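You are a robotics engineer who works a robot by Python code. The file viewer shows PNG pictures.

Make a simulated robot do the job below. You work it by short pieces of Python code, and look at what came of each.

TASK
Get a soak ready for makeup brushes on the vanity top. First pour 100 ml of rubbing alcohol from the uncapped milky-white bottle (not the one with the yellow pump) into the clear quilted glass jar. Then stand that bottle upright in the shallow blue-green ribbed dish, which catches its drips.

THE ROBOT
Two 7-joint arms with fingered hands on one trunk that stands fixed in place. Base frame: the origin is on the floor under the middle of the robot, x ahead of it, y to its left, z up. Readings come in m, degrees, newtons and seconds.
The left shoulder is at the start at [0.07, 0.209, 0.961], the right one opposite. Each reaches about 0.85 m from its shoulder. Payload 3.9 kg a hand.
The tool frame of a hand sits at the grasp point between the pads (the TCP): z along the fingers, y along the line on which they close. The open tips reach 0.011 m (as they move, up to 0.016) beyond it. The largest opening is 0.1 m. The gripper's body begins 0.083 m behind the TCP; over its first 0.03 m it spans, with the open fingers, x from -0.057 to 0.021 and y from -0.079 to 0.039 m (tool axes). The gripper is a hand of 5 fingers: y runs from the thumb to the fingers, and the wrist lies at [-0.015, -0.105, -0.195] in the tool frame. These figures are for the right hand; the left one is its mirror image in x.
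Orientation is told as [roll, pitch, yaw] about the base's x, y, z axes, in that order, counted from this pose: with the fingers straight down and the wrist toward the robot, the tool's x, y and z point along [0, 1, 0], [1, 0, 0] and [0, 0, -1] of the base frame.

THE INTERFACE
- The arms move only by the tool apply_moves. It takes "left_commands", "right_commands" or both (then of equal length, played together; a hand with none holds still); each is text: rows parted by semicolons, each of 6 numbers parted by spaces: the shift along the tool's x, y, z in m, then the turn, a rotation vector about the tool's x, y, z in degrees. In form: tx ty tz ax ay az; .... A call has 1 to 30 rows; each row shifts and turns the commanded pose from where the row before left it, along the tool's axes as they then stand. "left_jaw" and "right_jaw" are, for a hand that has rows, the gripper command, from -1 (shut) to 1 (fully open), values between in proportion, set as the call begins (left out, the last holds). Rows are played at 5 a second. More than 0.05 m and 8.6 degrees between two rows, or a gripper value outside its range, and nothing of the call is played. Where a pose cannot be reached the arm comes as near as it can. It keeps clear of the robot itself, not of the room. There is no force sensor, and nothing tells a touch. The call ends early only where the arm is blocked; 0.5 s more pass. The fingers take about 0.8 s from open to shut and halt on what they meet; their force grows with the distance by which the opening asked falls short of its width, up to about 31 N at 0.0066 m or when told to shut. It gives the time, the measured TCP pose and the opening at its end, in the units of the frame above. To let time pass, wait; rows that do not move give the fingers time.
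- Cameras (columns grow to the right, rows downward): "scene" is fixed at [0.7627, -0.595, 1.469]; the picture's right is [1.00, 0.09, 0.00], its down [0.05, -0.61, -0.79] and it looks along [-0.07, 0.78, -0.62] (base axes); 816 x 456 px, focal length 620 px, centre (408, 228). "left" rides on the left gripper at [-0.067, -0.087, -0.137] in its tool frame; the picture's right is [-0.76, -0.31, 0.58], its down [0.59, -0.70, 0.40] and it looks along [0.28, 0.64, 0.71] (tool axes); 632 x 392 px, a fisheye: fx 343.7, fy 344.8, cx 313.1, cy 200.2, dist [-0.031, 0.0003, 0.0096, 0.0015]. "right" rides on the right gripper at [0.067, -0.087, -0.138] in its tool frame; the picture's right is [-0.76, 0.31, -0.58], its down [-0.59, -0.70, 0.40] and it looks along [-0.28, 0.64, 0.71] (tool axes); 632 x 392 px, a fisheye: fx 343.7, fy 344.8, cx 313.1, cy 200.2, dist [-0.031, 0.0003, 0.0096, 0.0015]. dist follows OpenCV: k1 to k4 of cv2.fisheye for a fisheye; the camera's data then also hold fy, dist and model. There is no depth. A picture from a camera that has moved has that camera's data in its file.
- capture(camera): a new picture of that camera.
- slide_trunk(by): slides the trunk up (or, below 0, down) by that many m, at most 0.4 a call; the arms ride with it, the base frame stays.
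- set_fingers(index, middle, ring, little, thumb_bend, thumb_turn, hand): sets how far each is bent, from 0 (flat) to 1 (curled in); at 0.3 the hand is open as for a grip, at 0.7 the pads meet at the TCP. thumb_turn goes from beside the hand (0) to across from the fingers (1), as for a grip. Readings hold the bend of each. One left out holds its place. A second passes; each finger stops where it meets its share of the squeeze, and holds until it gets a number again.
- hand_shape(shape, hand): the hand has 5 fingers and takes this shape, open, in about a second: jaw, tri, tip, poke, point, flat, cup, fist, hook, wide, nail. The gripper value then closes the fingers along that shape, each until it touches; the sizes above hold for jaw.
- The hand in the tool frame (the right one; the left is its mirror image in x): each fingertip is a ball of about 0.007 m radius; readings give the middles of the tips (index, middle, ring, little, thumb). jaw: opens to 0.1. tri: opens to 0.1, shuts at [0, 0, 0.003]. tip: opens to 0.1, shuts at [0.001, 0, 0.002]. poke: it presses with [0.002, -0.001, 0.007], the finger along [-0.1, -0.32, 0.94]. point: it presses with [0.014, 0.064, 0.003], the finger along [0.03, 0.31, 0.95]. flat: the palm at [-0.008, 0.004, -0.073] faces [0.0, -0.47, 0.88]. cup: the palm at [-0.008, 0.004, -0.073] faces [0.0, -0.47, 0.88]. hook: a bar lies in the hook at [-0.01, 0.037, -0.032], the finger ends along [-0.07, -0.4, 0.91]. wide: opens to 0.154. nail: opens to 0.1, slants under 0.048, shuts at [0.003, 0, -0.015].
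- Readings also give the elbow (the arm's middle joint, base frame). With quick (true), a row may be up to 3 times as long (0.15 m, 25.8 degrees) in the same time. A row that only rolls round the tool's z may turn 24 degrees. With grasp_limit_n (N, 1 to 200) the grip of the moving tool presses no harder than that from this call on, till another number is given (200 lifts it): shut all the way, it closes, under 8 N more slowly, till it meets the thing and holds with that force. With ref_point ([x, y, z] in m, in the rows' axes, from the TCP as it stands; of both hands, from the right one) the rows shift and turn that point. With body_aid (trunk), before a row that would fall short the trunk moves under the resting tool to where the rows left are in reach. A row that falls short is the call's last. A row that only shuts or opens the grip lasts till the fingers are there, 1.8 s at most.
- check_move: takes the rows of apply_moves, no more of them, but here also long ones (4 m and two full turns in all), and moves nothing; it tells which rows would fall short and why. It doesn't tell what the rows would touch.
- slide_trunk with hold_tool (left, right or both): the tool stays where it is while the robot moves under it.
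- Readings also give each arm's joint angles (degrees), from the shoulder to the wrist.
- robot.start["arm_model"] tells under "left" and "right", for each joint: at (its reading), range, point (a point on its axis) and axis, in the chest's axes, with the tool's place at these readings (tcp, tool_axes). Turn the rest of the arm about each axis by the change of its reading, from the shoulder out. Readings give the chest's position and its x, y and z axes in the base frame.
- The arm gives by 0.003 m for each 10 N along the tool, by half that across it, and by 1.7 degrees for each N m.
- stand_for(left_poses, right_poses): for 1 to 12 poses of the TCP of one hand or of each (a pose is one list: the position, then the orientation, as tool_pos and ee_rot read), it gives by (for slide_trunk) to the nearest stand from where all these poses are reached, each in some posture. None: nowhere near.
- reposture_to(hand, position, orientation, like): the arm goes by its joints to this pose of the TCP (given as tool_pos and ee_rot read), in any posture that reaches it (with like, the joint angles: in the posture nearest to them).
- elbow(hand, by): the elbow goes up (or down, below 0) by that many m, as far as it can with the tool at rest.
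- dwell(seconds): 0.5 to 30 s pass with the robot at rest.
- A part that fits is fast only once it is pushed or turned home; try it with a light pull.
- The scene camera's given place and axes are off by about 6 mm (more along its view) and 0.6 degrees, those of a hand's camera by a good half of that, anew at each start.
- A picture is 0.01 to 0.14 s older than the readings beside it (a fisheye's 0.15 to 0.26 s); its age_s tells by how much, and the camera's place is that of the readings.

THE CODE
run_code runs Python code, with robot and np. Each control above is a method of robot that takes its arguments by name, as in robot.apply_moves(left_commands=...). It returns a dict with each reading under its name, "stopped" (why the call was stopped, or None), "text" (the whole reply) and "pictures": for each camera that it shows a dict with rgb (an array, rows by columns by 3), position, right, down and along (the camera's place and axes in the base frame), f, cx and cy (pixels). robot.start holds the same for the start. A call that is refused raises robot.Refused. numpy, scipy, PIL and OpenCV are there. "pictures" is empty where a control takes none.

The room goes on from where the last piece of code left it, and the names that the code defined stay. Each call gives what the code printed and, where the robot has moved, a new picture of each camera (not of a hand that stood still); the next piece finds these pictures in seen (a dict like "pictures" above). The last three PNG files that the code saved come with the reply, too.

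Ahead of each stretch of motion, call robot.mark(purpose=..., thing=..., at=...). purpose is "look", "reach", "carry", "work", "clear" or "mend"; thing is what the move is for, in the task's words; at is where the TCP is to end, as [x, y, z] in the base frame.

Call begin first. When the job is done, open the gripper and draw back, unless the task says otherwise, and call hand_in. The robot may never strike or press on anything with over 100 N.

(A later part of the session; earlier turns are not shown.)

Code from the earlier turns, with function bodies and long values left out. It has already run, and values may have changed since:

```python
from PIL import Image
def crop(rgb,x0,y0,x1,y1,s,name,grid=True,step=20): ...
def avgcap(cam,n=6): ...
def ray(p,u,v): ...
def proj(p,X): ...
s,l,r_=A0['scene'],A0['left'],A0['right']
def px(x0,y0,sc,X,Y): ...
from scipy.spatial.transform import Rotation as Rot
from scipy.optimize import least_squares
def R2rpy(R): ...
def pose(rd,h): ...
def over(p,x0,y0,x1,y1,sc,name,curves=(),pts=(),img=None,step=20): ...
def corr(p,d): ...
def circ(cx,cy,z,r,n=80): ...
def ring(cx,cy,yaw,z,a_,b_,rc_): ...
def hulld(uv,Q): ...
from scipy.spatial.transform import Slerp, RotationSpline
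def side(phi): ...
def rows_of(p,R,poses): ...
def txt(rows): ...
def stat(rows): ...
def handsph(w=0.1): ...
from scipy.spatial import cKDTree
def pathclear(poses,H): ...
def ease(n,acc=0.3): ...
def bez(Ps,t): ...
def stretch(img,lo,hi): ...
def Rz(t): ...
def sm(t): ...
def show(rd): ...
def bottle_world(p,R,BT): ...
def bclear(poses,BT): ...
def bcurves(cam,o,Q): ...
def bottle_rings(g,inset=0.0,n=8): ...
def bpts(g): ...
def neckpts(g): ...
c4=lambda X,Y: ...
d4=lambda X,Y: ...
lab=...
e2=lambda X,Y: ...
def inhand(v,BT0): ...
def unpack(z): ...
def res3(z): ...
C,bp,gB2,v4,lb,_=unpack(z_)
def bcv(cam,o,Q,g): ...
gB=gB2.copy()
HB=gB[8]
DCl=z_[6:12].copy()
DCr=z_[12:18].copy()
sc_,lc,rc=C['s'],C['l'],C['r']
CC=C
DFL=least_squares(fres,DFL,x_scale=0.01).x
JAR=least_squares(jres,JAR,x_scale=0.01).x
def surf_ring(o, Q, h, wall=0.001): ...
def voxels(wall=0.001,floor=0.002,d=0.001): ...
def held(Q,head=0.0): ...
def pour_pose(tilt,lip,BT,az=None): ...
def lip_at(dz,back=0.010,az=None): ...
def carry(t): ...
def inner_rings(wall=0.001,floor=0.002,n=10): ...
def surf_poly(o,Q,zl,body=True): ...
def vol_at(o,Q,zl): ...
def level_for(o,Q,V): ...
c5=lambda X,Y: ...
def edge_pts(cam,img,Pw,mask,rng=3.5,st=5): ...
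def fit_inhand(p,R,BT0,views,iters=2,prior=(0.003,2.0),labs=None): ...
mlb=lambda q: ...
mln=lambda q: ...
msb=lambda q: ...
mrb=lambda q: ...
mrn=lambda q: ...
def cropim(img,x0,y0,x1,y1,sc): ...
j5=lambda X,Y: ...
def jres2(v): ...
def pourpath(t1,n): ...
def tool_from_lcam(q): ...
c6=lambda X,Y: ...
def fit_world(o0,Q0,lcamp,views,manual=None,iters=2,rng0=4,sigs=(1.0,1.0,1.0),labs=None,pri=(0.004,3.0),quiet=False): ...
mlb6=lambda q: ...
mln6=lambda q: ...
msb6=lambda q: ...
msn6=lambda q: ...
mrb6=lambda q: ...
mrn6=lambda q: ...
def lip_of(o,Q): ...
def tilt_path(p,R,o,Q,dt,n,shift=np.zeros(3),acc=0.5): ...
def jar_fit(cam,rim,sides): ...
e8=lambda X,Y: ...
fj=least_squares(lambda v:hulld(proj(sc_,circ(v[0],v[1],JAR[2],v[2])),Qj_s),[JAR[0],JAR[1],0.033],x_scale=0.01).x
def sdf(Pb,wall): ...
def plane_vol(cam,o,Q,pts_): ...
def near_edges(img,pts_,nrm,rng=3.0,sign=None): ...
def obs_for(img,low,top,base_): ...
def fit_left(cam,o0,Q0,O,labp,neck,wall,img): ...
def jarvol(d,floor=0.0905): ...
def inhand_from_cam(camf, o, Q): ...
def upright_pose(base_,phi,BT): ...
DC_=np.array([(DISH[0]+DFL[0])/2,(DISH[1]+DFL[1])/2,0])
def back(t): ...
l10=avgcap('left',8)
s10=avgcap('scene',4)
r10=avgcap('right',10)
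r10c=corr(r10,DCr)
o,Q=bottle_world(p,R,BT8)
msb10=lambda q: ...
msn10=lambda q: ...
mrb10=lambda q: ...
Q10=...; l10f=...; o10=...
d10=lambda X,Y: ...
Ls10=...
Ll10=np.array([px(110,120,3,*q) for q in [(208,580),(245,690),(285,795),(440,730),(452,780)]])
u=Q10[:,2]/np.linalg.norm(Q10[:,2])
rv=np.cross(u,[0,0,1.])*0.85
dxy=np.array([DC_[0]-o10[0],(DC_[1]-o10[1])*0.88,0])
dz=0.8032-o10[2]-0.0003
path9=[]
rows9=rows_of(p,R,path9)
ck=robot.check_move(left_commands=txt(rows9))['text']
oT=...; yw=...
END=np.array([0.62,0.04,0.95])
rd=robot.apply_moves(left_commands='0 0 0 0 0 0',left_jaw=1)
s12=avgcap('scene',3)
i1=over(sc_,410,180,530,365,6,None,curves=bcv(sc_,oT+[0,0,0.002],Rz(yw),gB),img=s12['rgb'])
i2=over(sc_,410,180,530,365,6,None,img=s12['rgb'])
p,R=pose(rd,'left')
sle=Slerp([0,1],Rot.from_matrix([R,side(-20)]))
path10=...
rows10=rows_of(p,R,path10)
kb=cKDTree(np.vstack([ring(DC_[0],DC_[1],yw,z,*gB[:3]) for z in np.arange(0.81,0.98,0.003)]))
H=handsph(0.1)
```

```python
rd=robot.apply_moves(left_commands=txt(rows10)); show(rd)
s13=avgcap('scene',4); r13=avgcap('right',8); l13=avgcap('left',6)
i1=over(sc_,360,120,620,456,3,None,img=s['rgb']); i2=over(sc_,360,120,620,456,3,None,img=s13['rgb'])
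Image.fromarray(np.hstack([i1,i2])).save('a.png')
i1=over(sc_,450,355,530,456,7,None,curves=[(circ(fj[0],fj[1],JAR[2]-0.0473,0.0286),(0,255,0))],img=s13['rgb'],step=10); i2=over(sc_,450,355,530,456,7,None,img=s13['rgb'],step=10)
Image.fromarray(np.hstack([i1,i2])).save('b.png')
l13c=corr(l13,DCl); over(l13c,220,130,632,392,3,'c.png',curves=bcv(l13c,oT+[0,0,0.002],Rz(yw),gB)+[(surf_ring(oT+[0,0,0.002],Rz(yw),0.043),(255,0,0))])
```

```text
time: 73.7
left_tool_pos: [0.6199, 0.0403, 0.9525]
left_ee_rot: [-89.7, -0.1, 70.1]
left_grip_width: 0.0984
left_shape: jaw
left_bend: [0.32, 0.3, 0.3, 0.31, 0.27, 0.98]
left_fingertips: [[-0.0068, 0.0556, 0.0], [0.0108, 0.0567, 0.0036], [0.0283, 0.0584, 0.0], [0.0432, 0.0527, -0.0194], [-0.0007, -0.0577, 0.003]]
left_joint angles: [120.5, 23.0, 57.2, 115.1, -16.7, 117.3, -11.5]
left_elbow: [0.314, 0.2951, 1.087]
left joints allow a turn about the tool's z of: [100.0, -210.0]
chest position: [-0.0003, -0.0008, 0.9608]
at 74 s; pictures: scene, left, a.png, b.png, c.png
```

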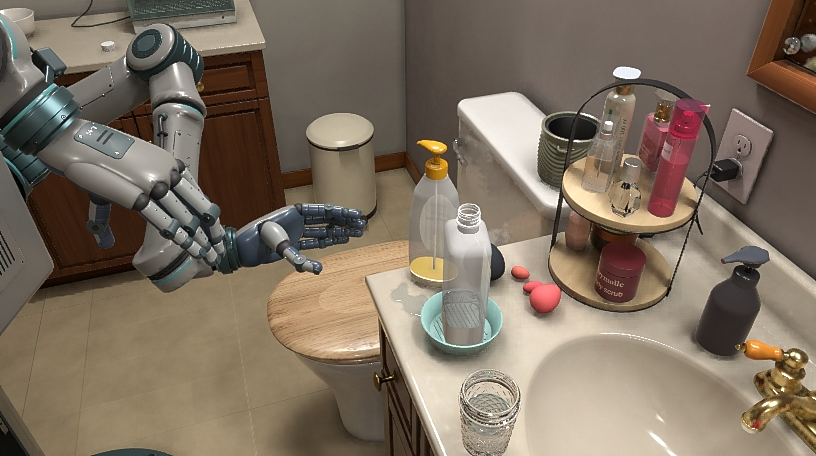

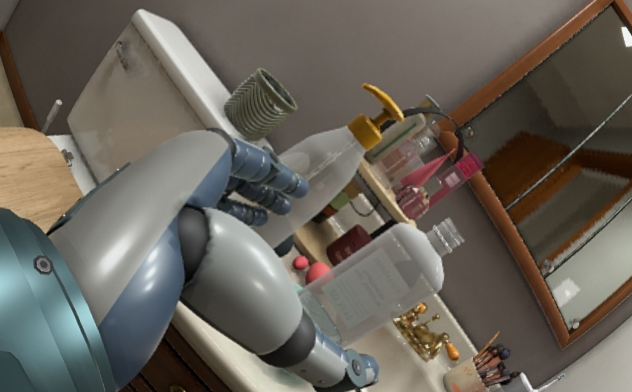

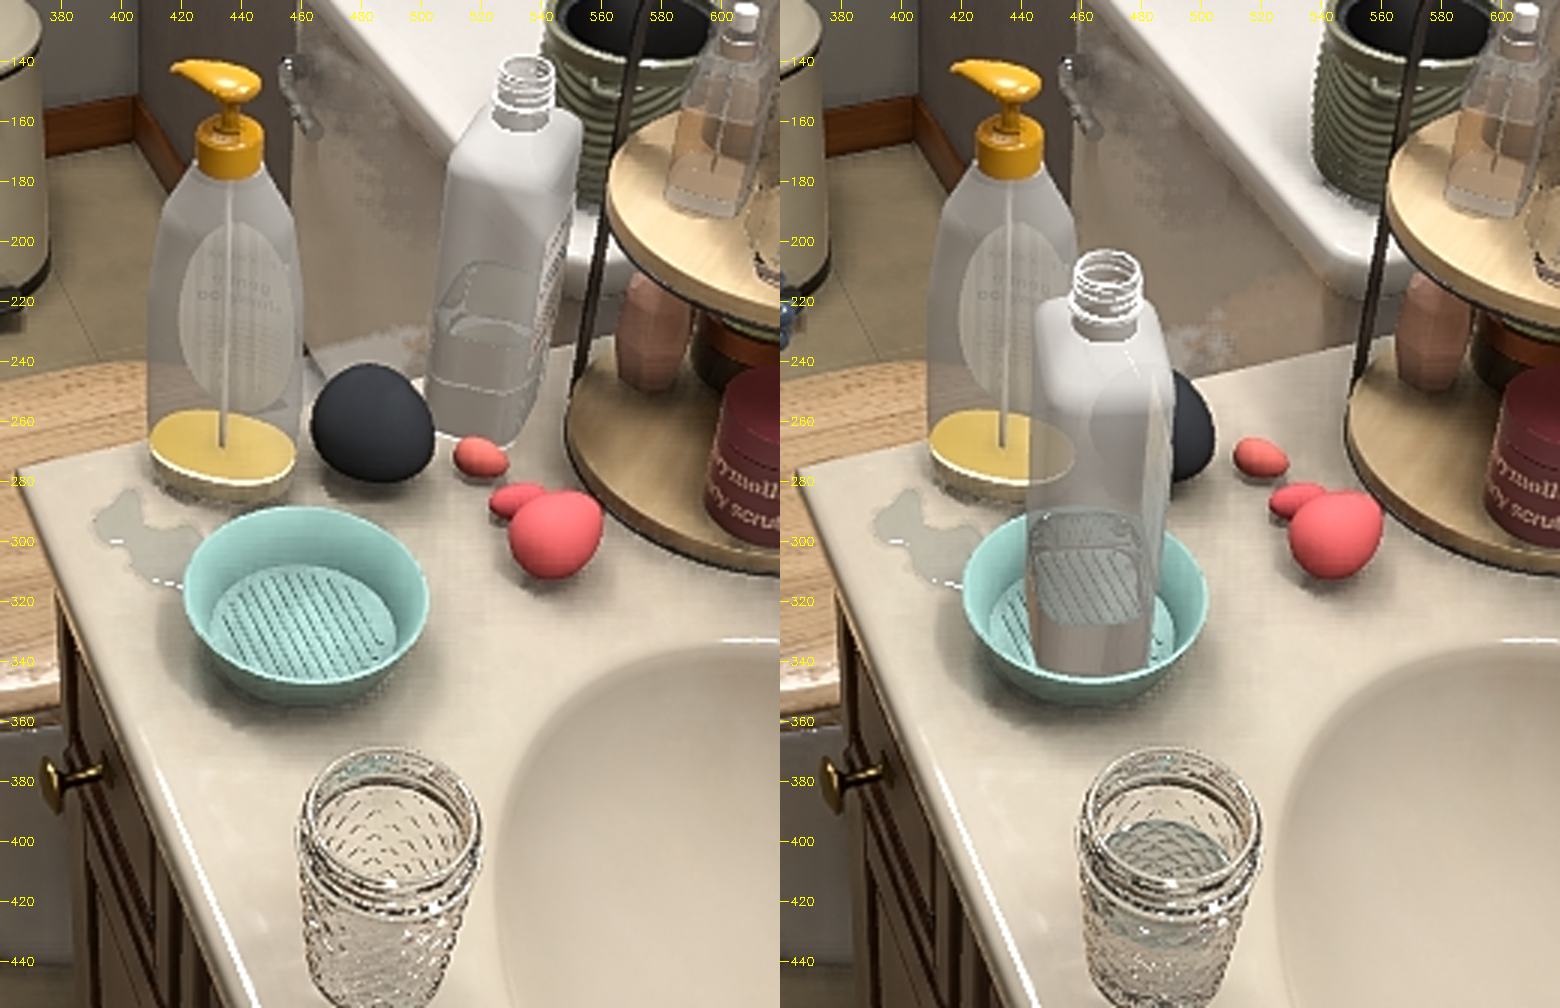

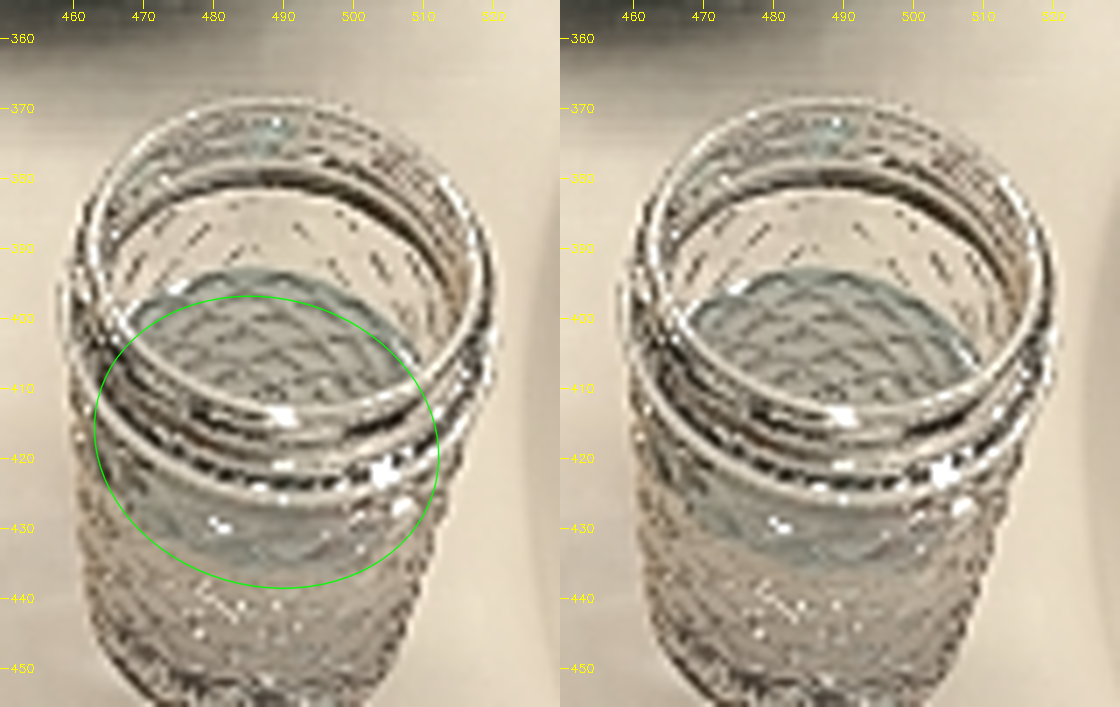

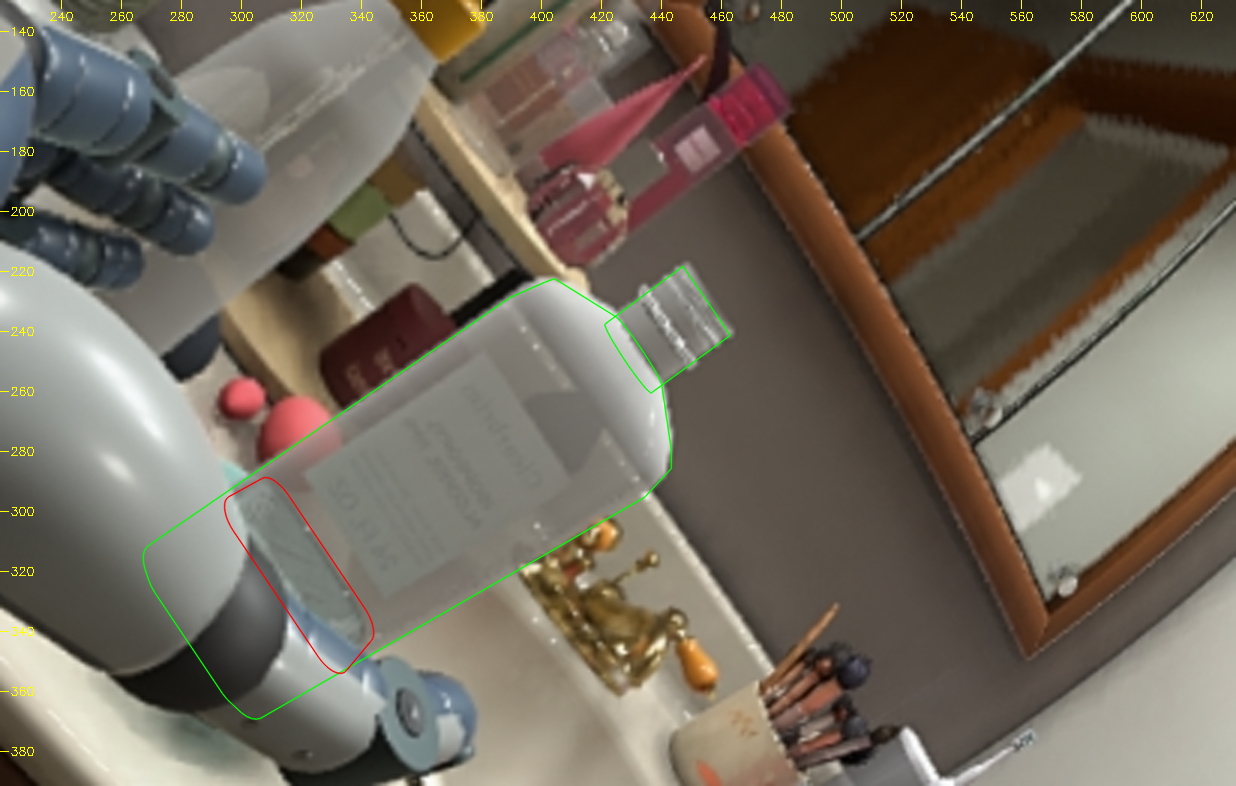

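```python
far13=np.array([px(450,355,7,*q) for q in [(132,318),(175,287),(215,272),(260,267),(310,277),(360,308),(400,345),(421,370)]])
near13=np.array([px(450,355,7,*q) for q in [(125,505),(170,540),(220,561),(280,570),(340,559)]])
f=least_squares(lambda v:hulld(proj(sc_,circ(fj[0],fj[1],JAR[2]-v[0],v[1])),np.vstack([far13,near13])),[0.045,0.029],x_scale=0.01); print('jar scene',np.round(f.x,4),np.round(f.fun,1),jarvol(f.x[0]))
r13c=corr(r13,DCr)
oF=oT+[0,0,0.002]; QF=Rz(yw)
i1=over(r13c,255,100,345,180,9,None,curves=[circ(*JAR[:4])]+[(circ(JAR[0],JAR[1],JAR[2]-d,0.029),col) for d,col in ((0.047,(255,0,0)),)],step=10); i2=over(r13c,255,100,345,180,9,None,step=10)
Image.fromarray(np.hstack([i1,i2])).save('a.png')
i1=over(l13c,280,260,380,370,8,None,curves=[(surf_ring(oF,QF,0.043),(255,0,0))],img=stretch(l13['f32'],70,190),step=10); i2=over(l13c,280,260,380,370,8,None,img=stretch(l13['f32'],70,190),step=10)
Image.fromarray(np.hstack([i1,i2])).save('b.png')
i1=over(sc_,430,195,505,355,8,None,curves=[(surf_ring(oF,QF,0.043),(255,0,0)),circ(oF[0],oF[1],oF[2]+HB,0.0135)],img=s13['rgb'],step=10); i2=over(sc_,490,130,565,290,8,None,curves=[(surf_ring(bp[:3],Rz(bp[3]),0.0698),(255,0,0)),circ(bp[0],bp[1],bp[2]+HB,0.0135)],img=s['rgb'],step=10)
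Image.fromarray(np.hstack([i1,i2])).save('c.png')
```

```text
jar scene [0.0417 0.0292] [-0.1  0.3  0.6  0.9  0.6 -0.7 -1.1 -0.8  0.8  0.4  0.1 -0.1 -0.6] 113.05034478591942
at 74 s; pictures: a.png, b.png, c.png
```

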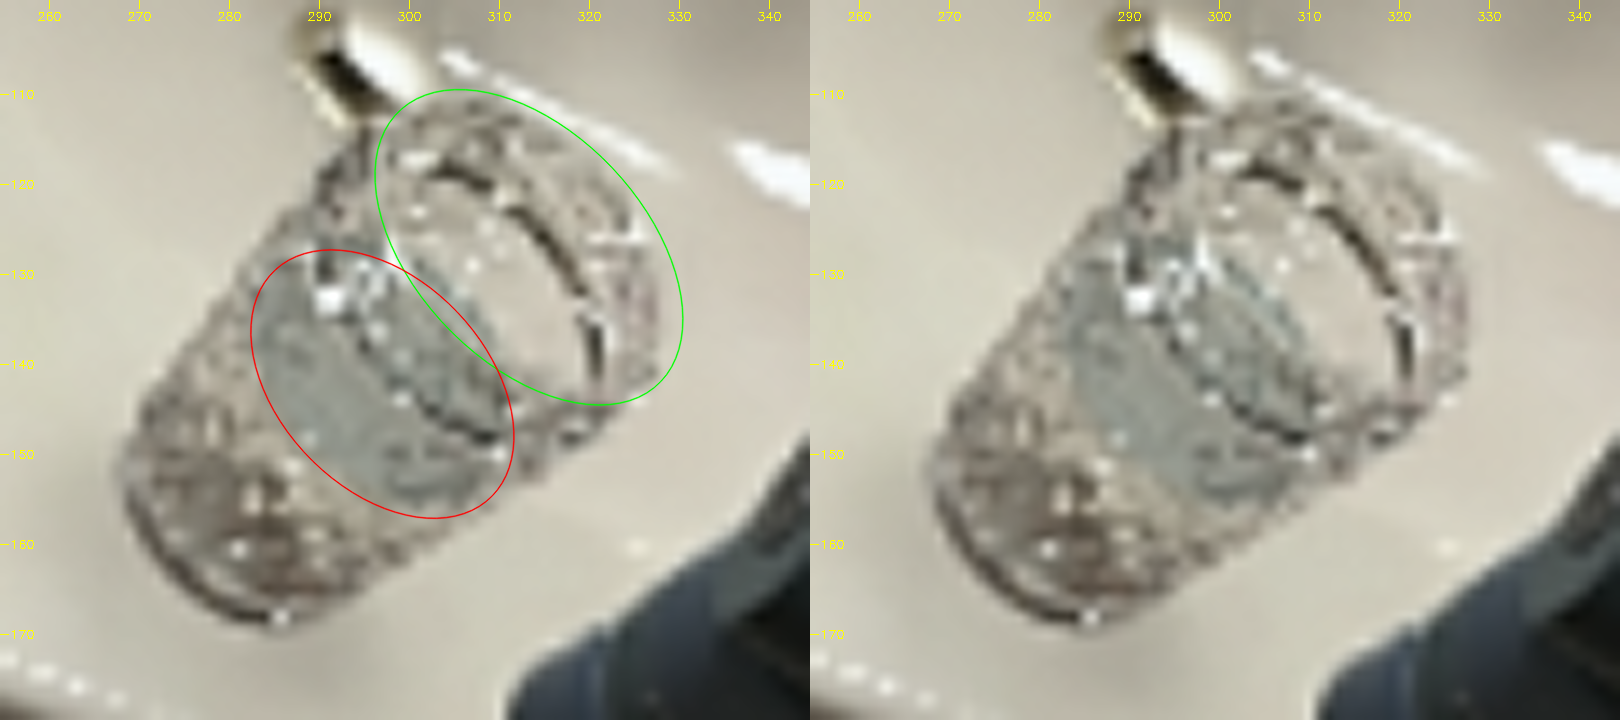

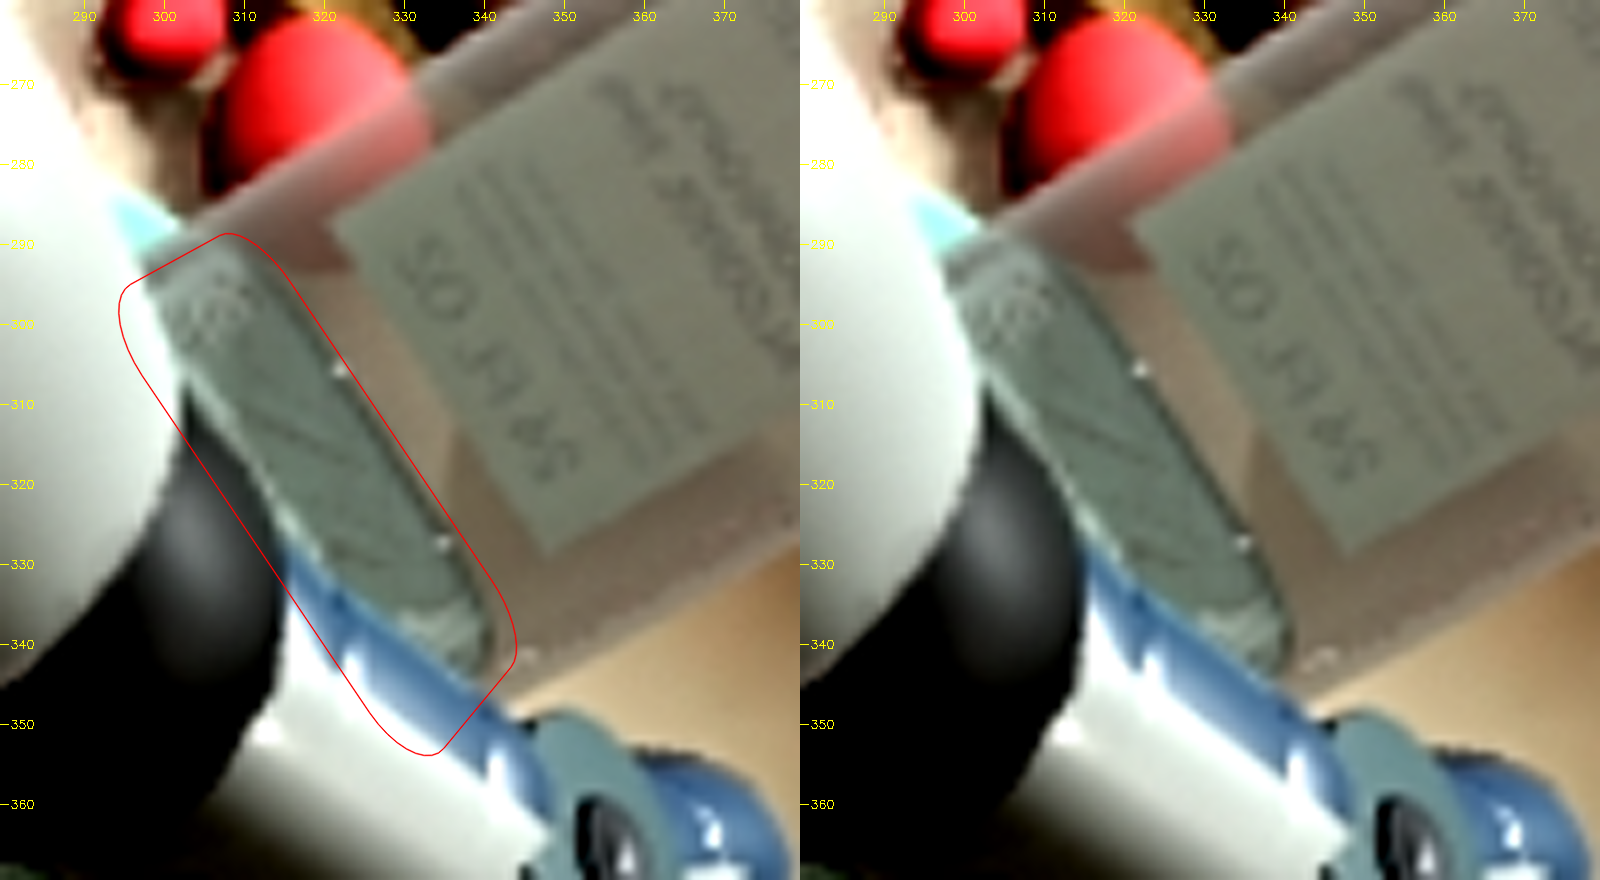

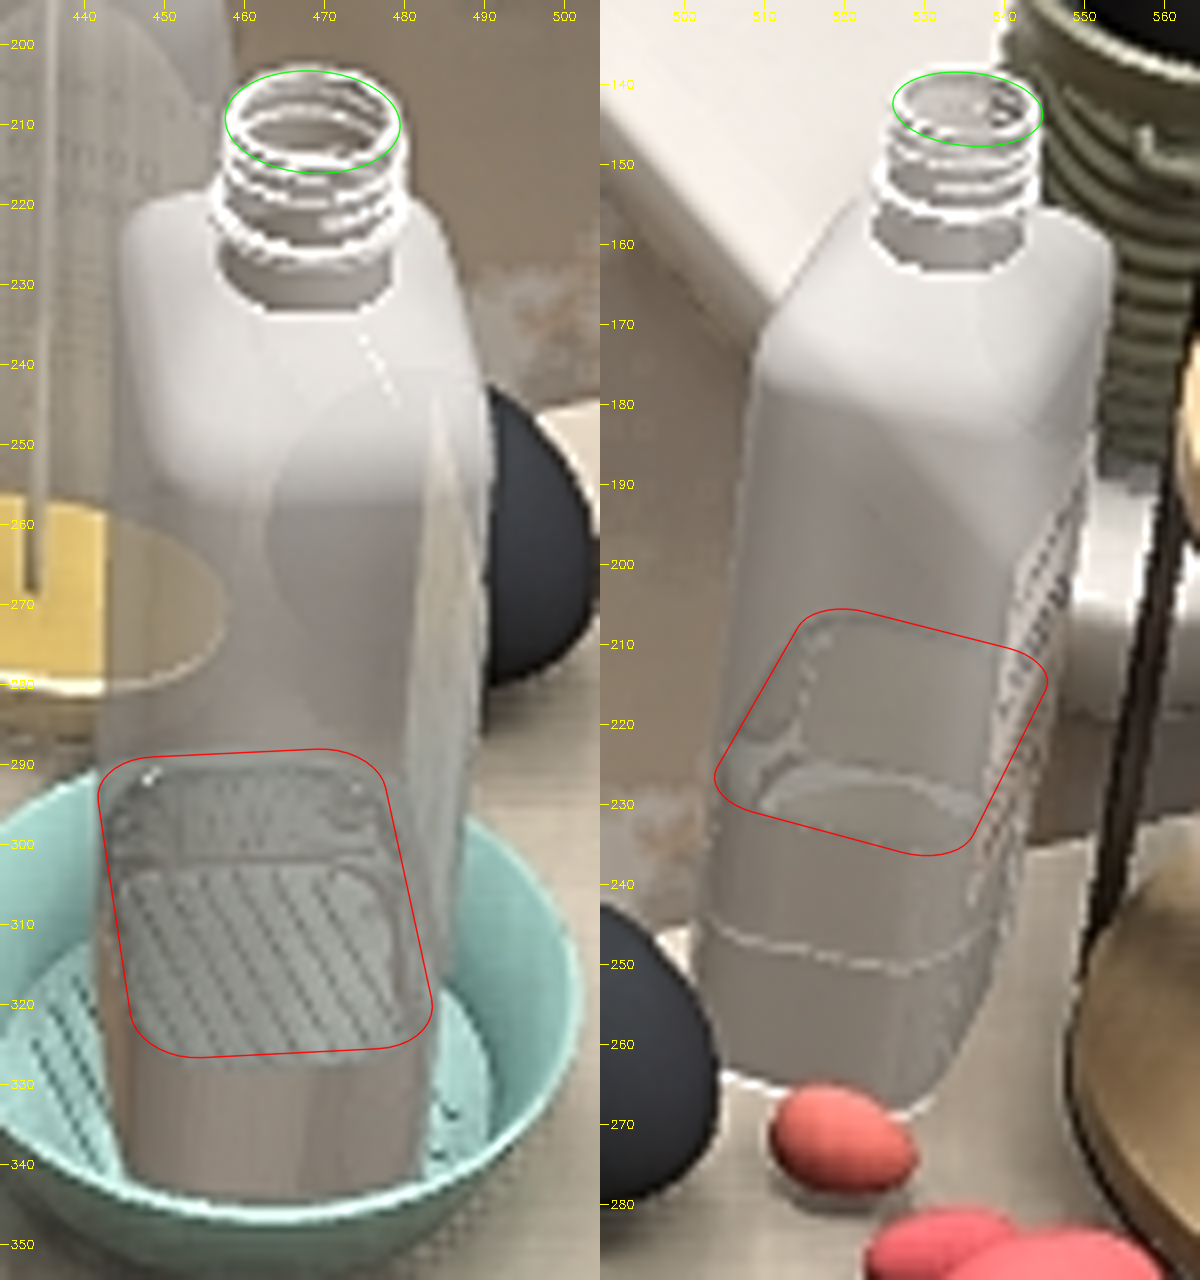

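```python
def on_far(cam,o,Q,uv,y):
    c0,d=ray(cam,*uv); cb=Q.T@(c0-o); db=Q.T@d; return cb+db*(y-cb[1])/db[1]
yo=-gB[1]; yi=-gB[1]+0.0012
A=[on_far(CC['l1'],bp[:3],Rz(bp[3]),uv,yo) for uv in lab['l1']]
B=[on_far(CC['l1'],bp[:3],Rz(bp[3]),px(330,160,6,*q),yi) for q in [(400,648),(450,688),(520,750),(570,797)]]
print('start label',np.round(A,4),'level',np.round(B,4))
over(l13c,340,225,440,320,9,'a.png',img=stretch(l13['f32'],90,170),step=10)
Bb=[on_far(l13c,oF,QF,px(280,260,8,*q),yo) for q in [(328,222),(548,555)]]
Bl=[on_far(l13c,oF,QF,px(280,260,8,*q),yi) for q in [(290,300),(340,368),(400,465),(447,541)]]
Bt=[on_far(l13c,oF,QF,px(220,130,3,*q),yo) for q in [(483,352),(578,482)]]
print('end label top',np.round(Bt,4),'bottom',np.round(Bb,4),'level',np.round(Bl,4))
d0=np.mean(A,0)[2]-np.mean(B,0)[2]; d1=np.mean(Bt,0)[2]-np.mean(Bl,0)[2]; print(d0,d1,'drop',d1-d0)
# inner outline from the scene picture
Ls=np.array([px(430,195,8,*q) for q in [(112,810),(135,782),(200,769),(300,765),(350,775),(380,810),(400,900),(420,1000),(410,1040),(370,1057),(280,1061),(200,1062),(155,1045),(132,1000),(120,910)]])
def fo(v): return hulld(proj(sc_,ring(v[0],v[1],v[2],0.846,v[3],v[4],v[5])),Ls)
f=least_squares(fo,[oF[0],oF[1],yw,0.037,0.026,0.012],x_scale=0.01); v=f.x; Ar=4*v[3]*v[4]-(4-np.pi)*v[5]**2; print(np.round(v,4),np.round(f.fun,1),'area',Ar*1e6,'ml',Ar*(d1-d0)*1e6,3720*(d1-d0))
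```

```text
start label [[ 0.0289 -0.027   0.1361]
 [-0.0278 -0.027   0.1356]] level [[ 0.0251 -0.0258  0.0682]
 [ 0.0127 -0.0258  0.0692]
 [-0.0053 -0.0258  0.0697]
 [-0.0185 -0.0258  0.0697]]
end label top [[ 0.0298 -0.027   0.1364]
 [-0.0283 -0.027   0.1383]] bottom [[ 0.0305 -0.027   0.0527]
 [-0.0273 -0.027   0.0521]] level [[ 0.0241 -0.0258  0.0415]
 [ 0.0119 -0.0258  0.0421]
 [-0.0047 -0.0258  0.0414]
 [-0.0179 -0.0258  0.0408]]
0.06665858778508058 0.09590104438277734 drop 0.029242456597696767
[0.7924 0.0279 1.7002 0.0361 0.0246 0.0128] [-0.2 -0.1  0.1  0.1  0.  -0.2 -0.   0.   0.3 -0.  -0.1 -0.2 -0.   0.2
  0.1] area 3422.8676414677125 ml 100.09305844528028 108.78193854343198
at 74 s; pictures: a.png
```

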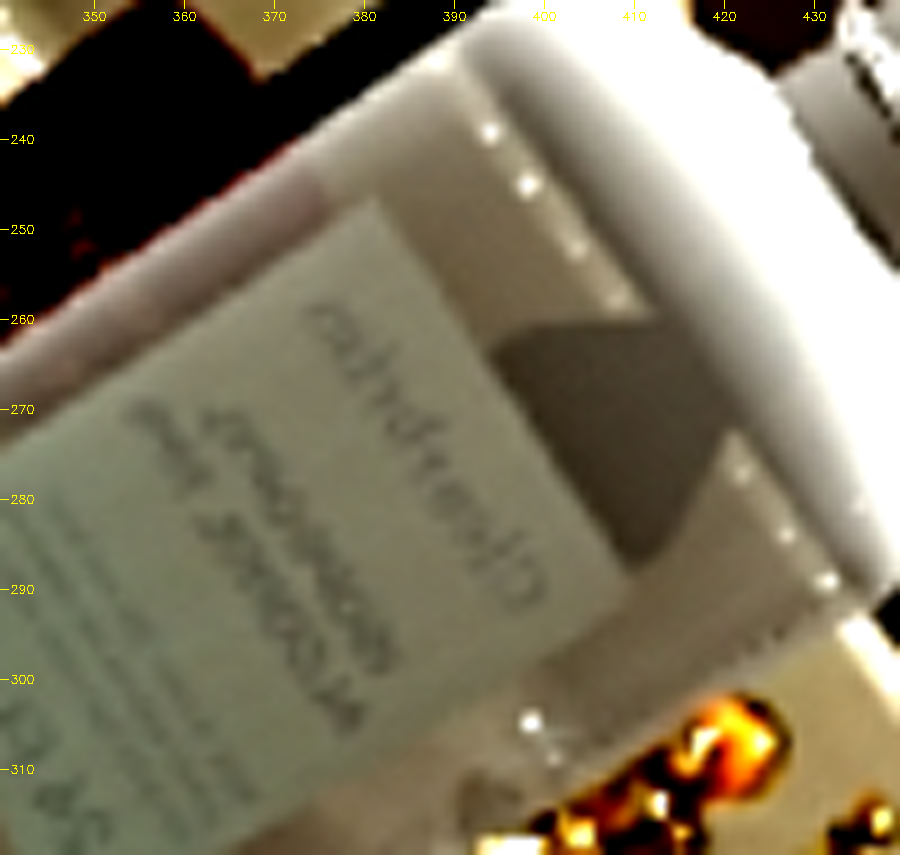

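Request:
hand_in()

```text
Handed in.
```

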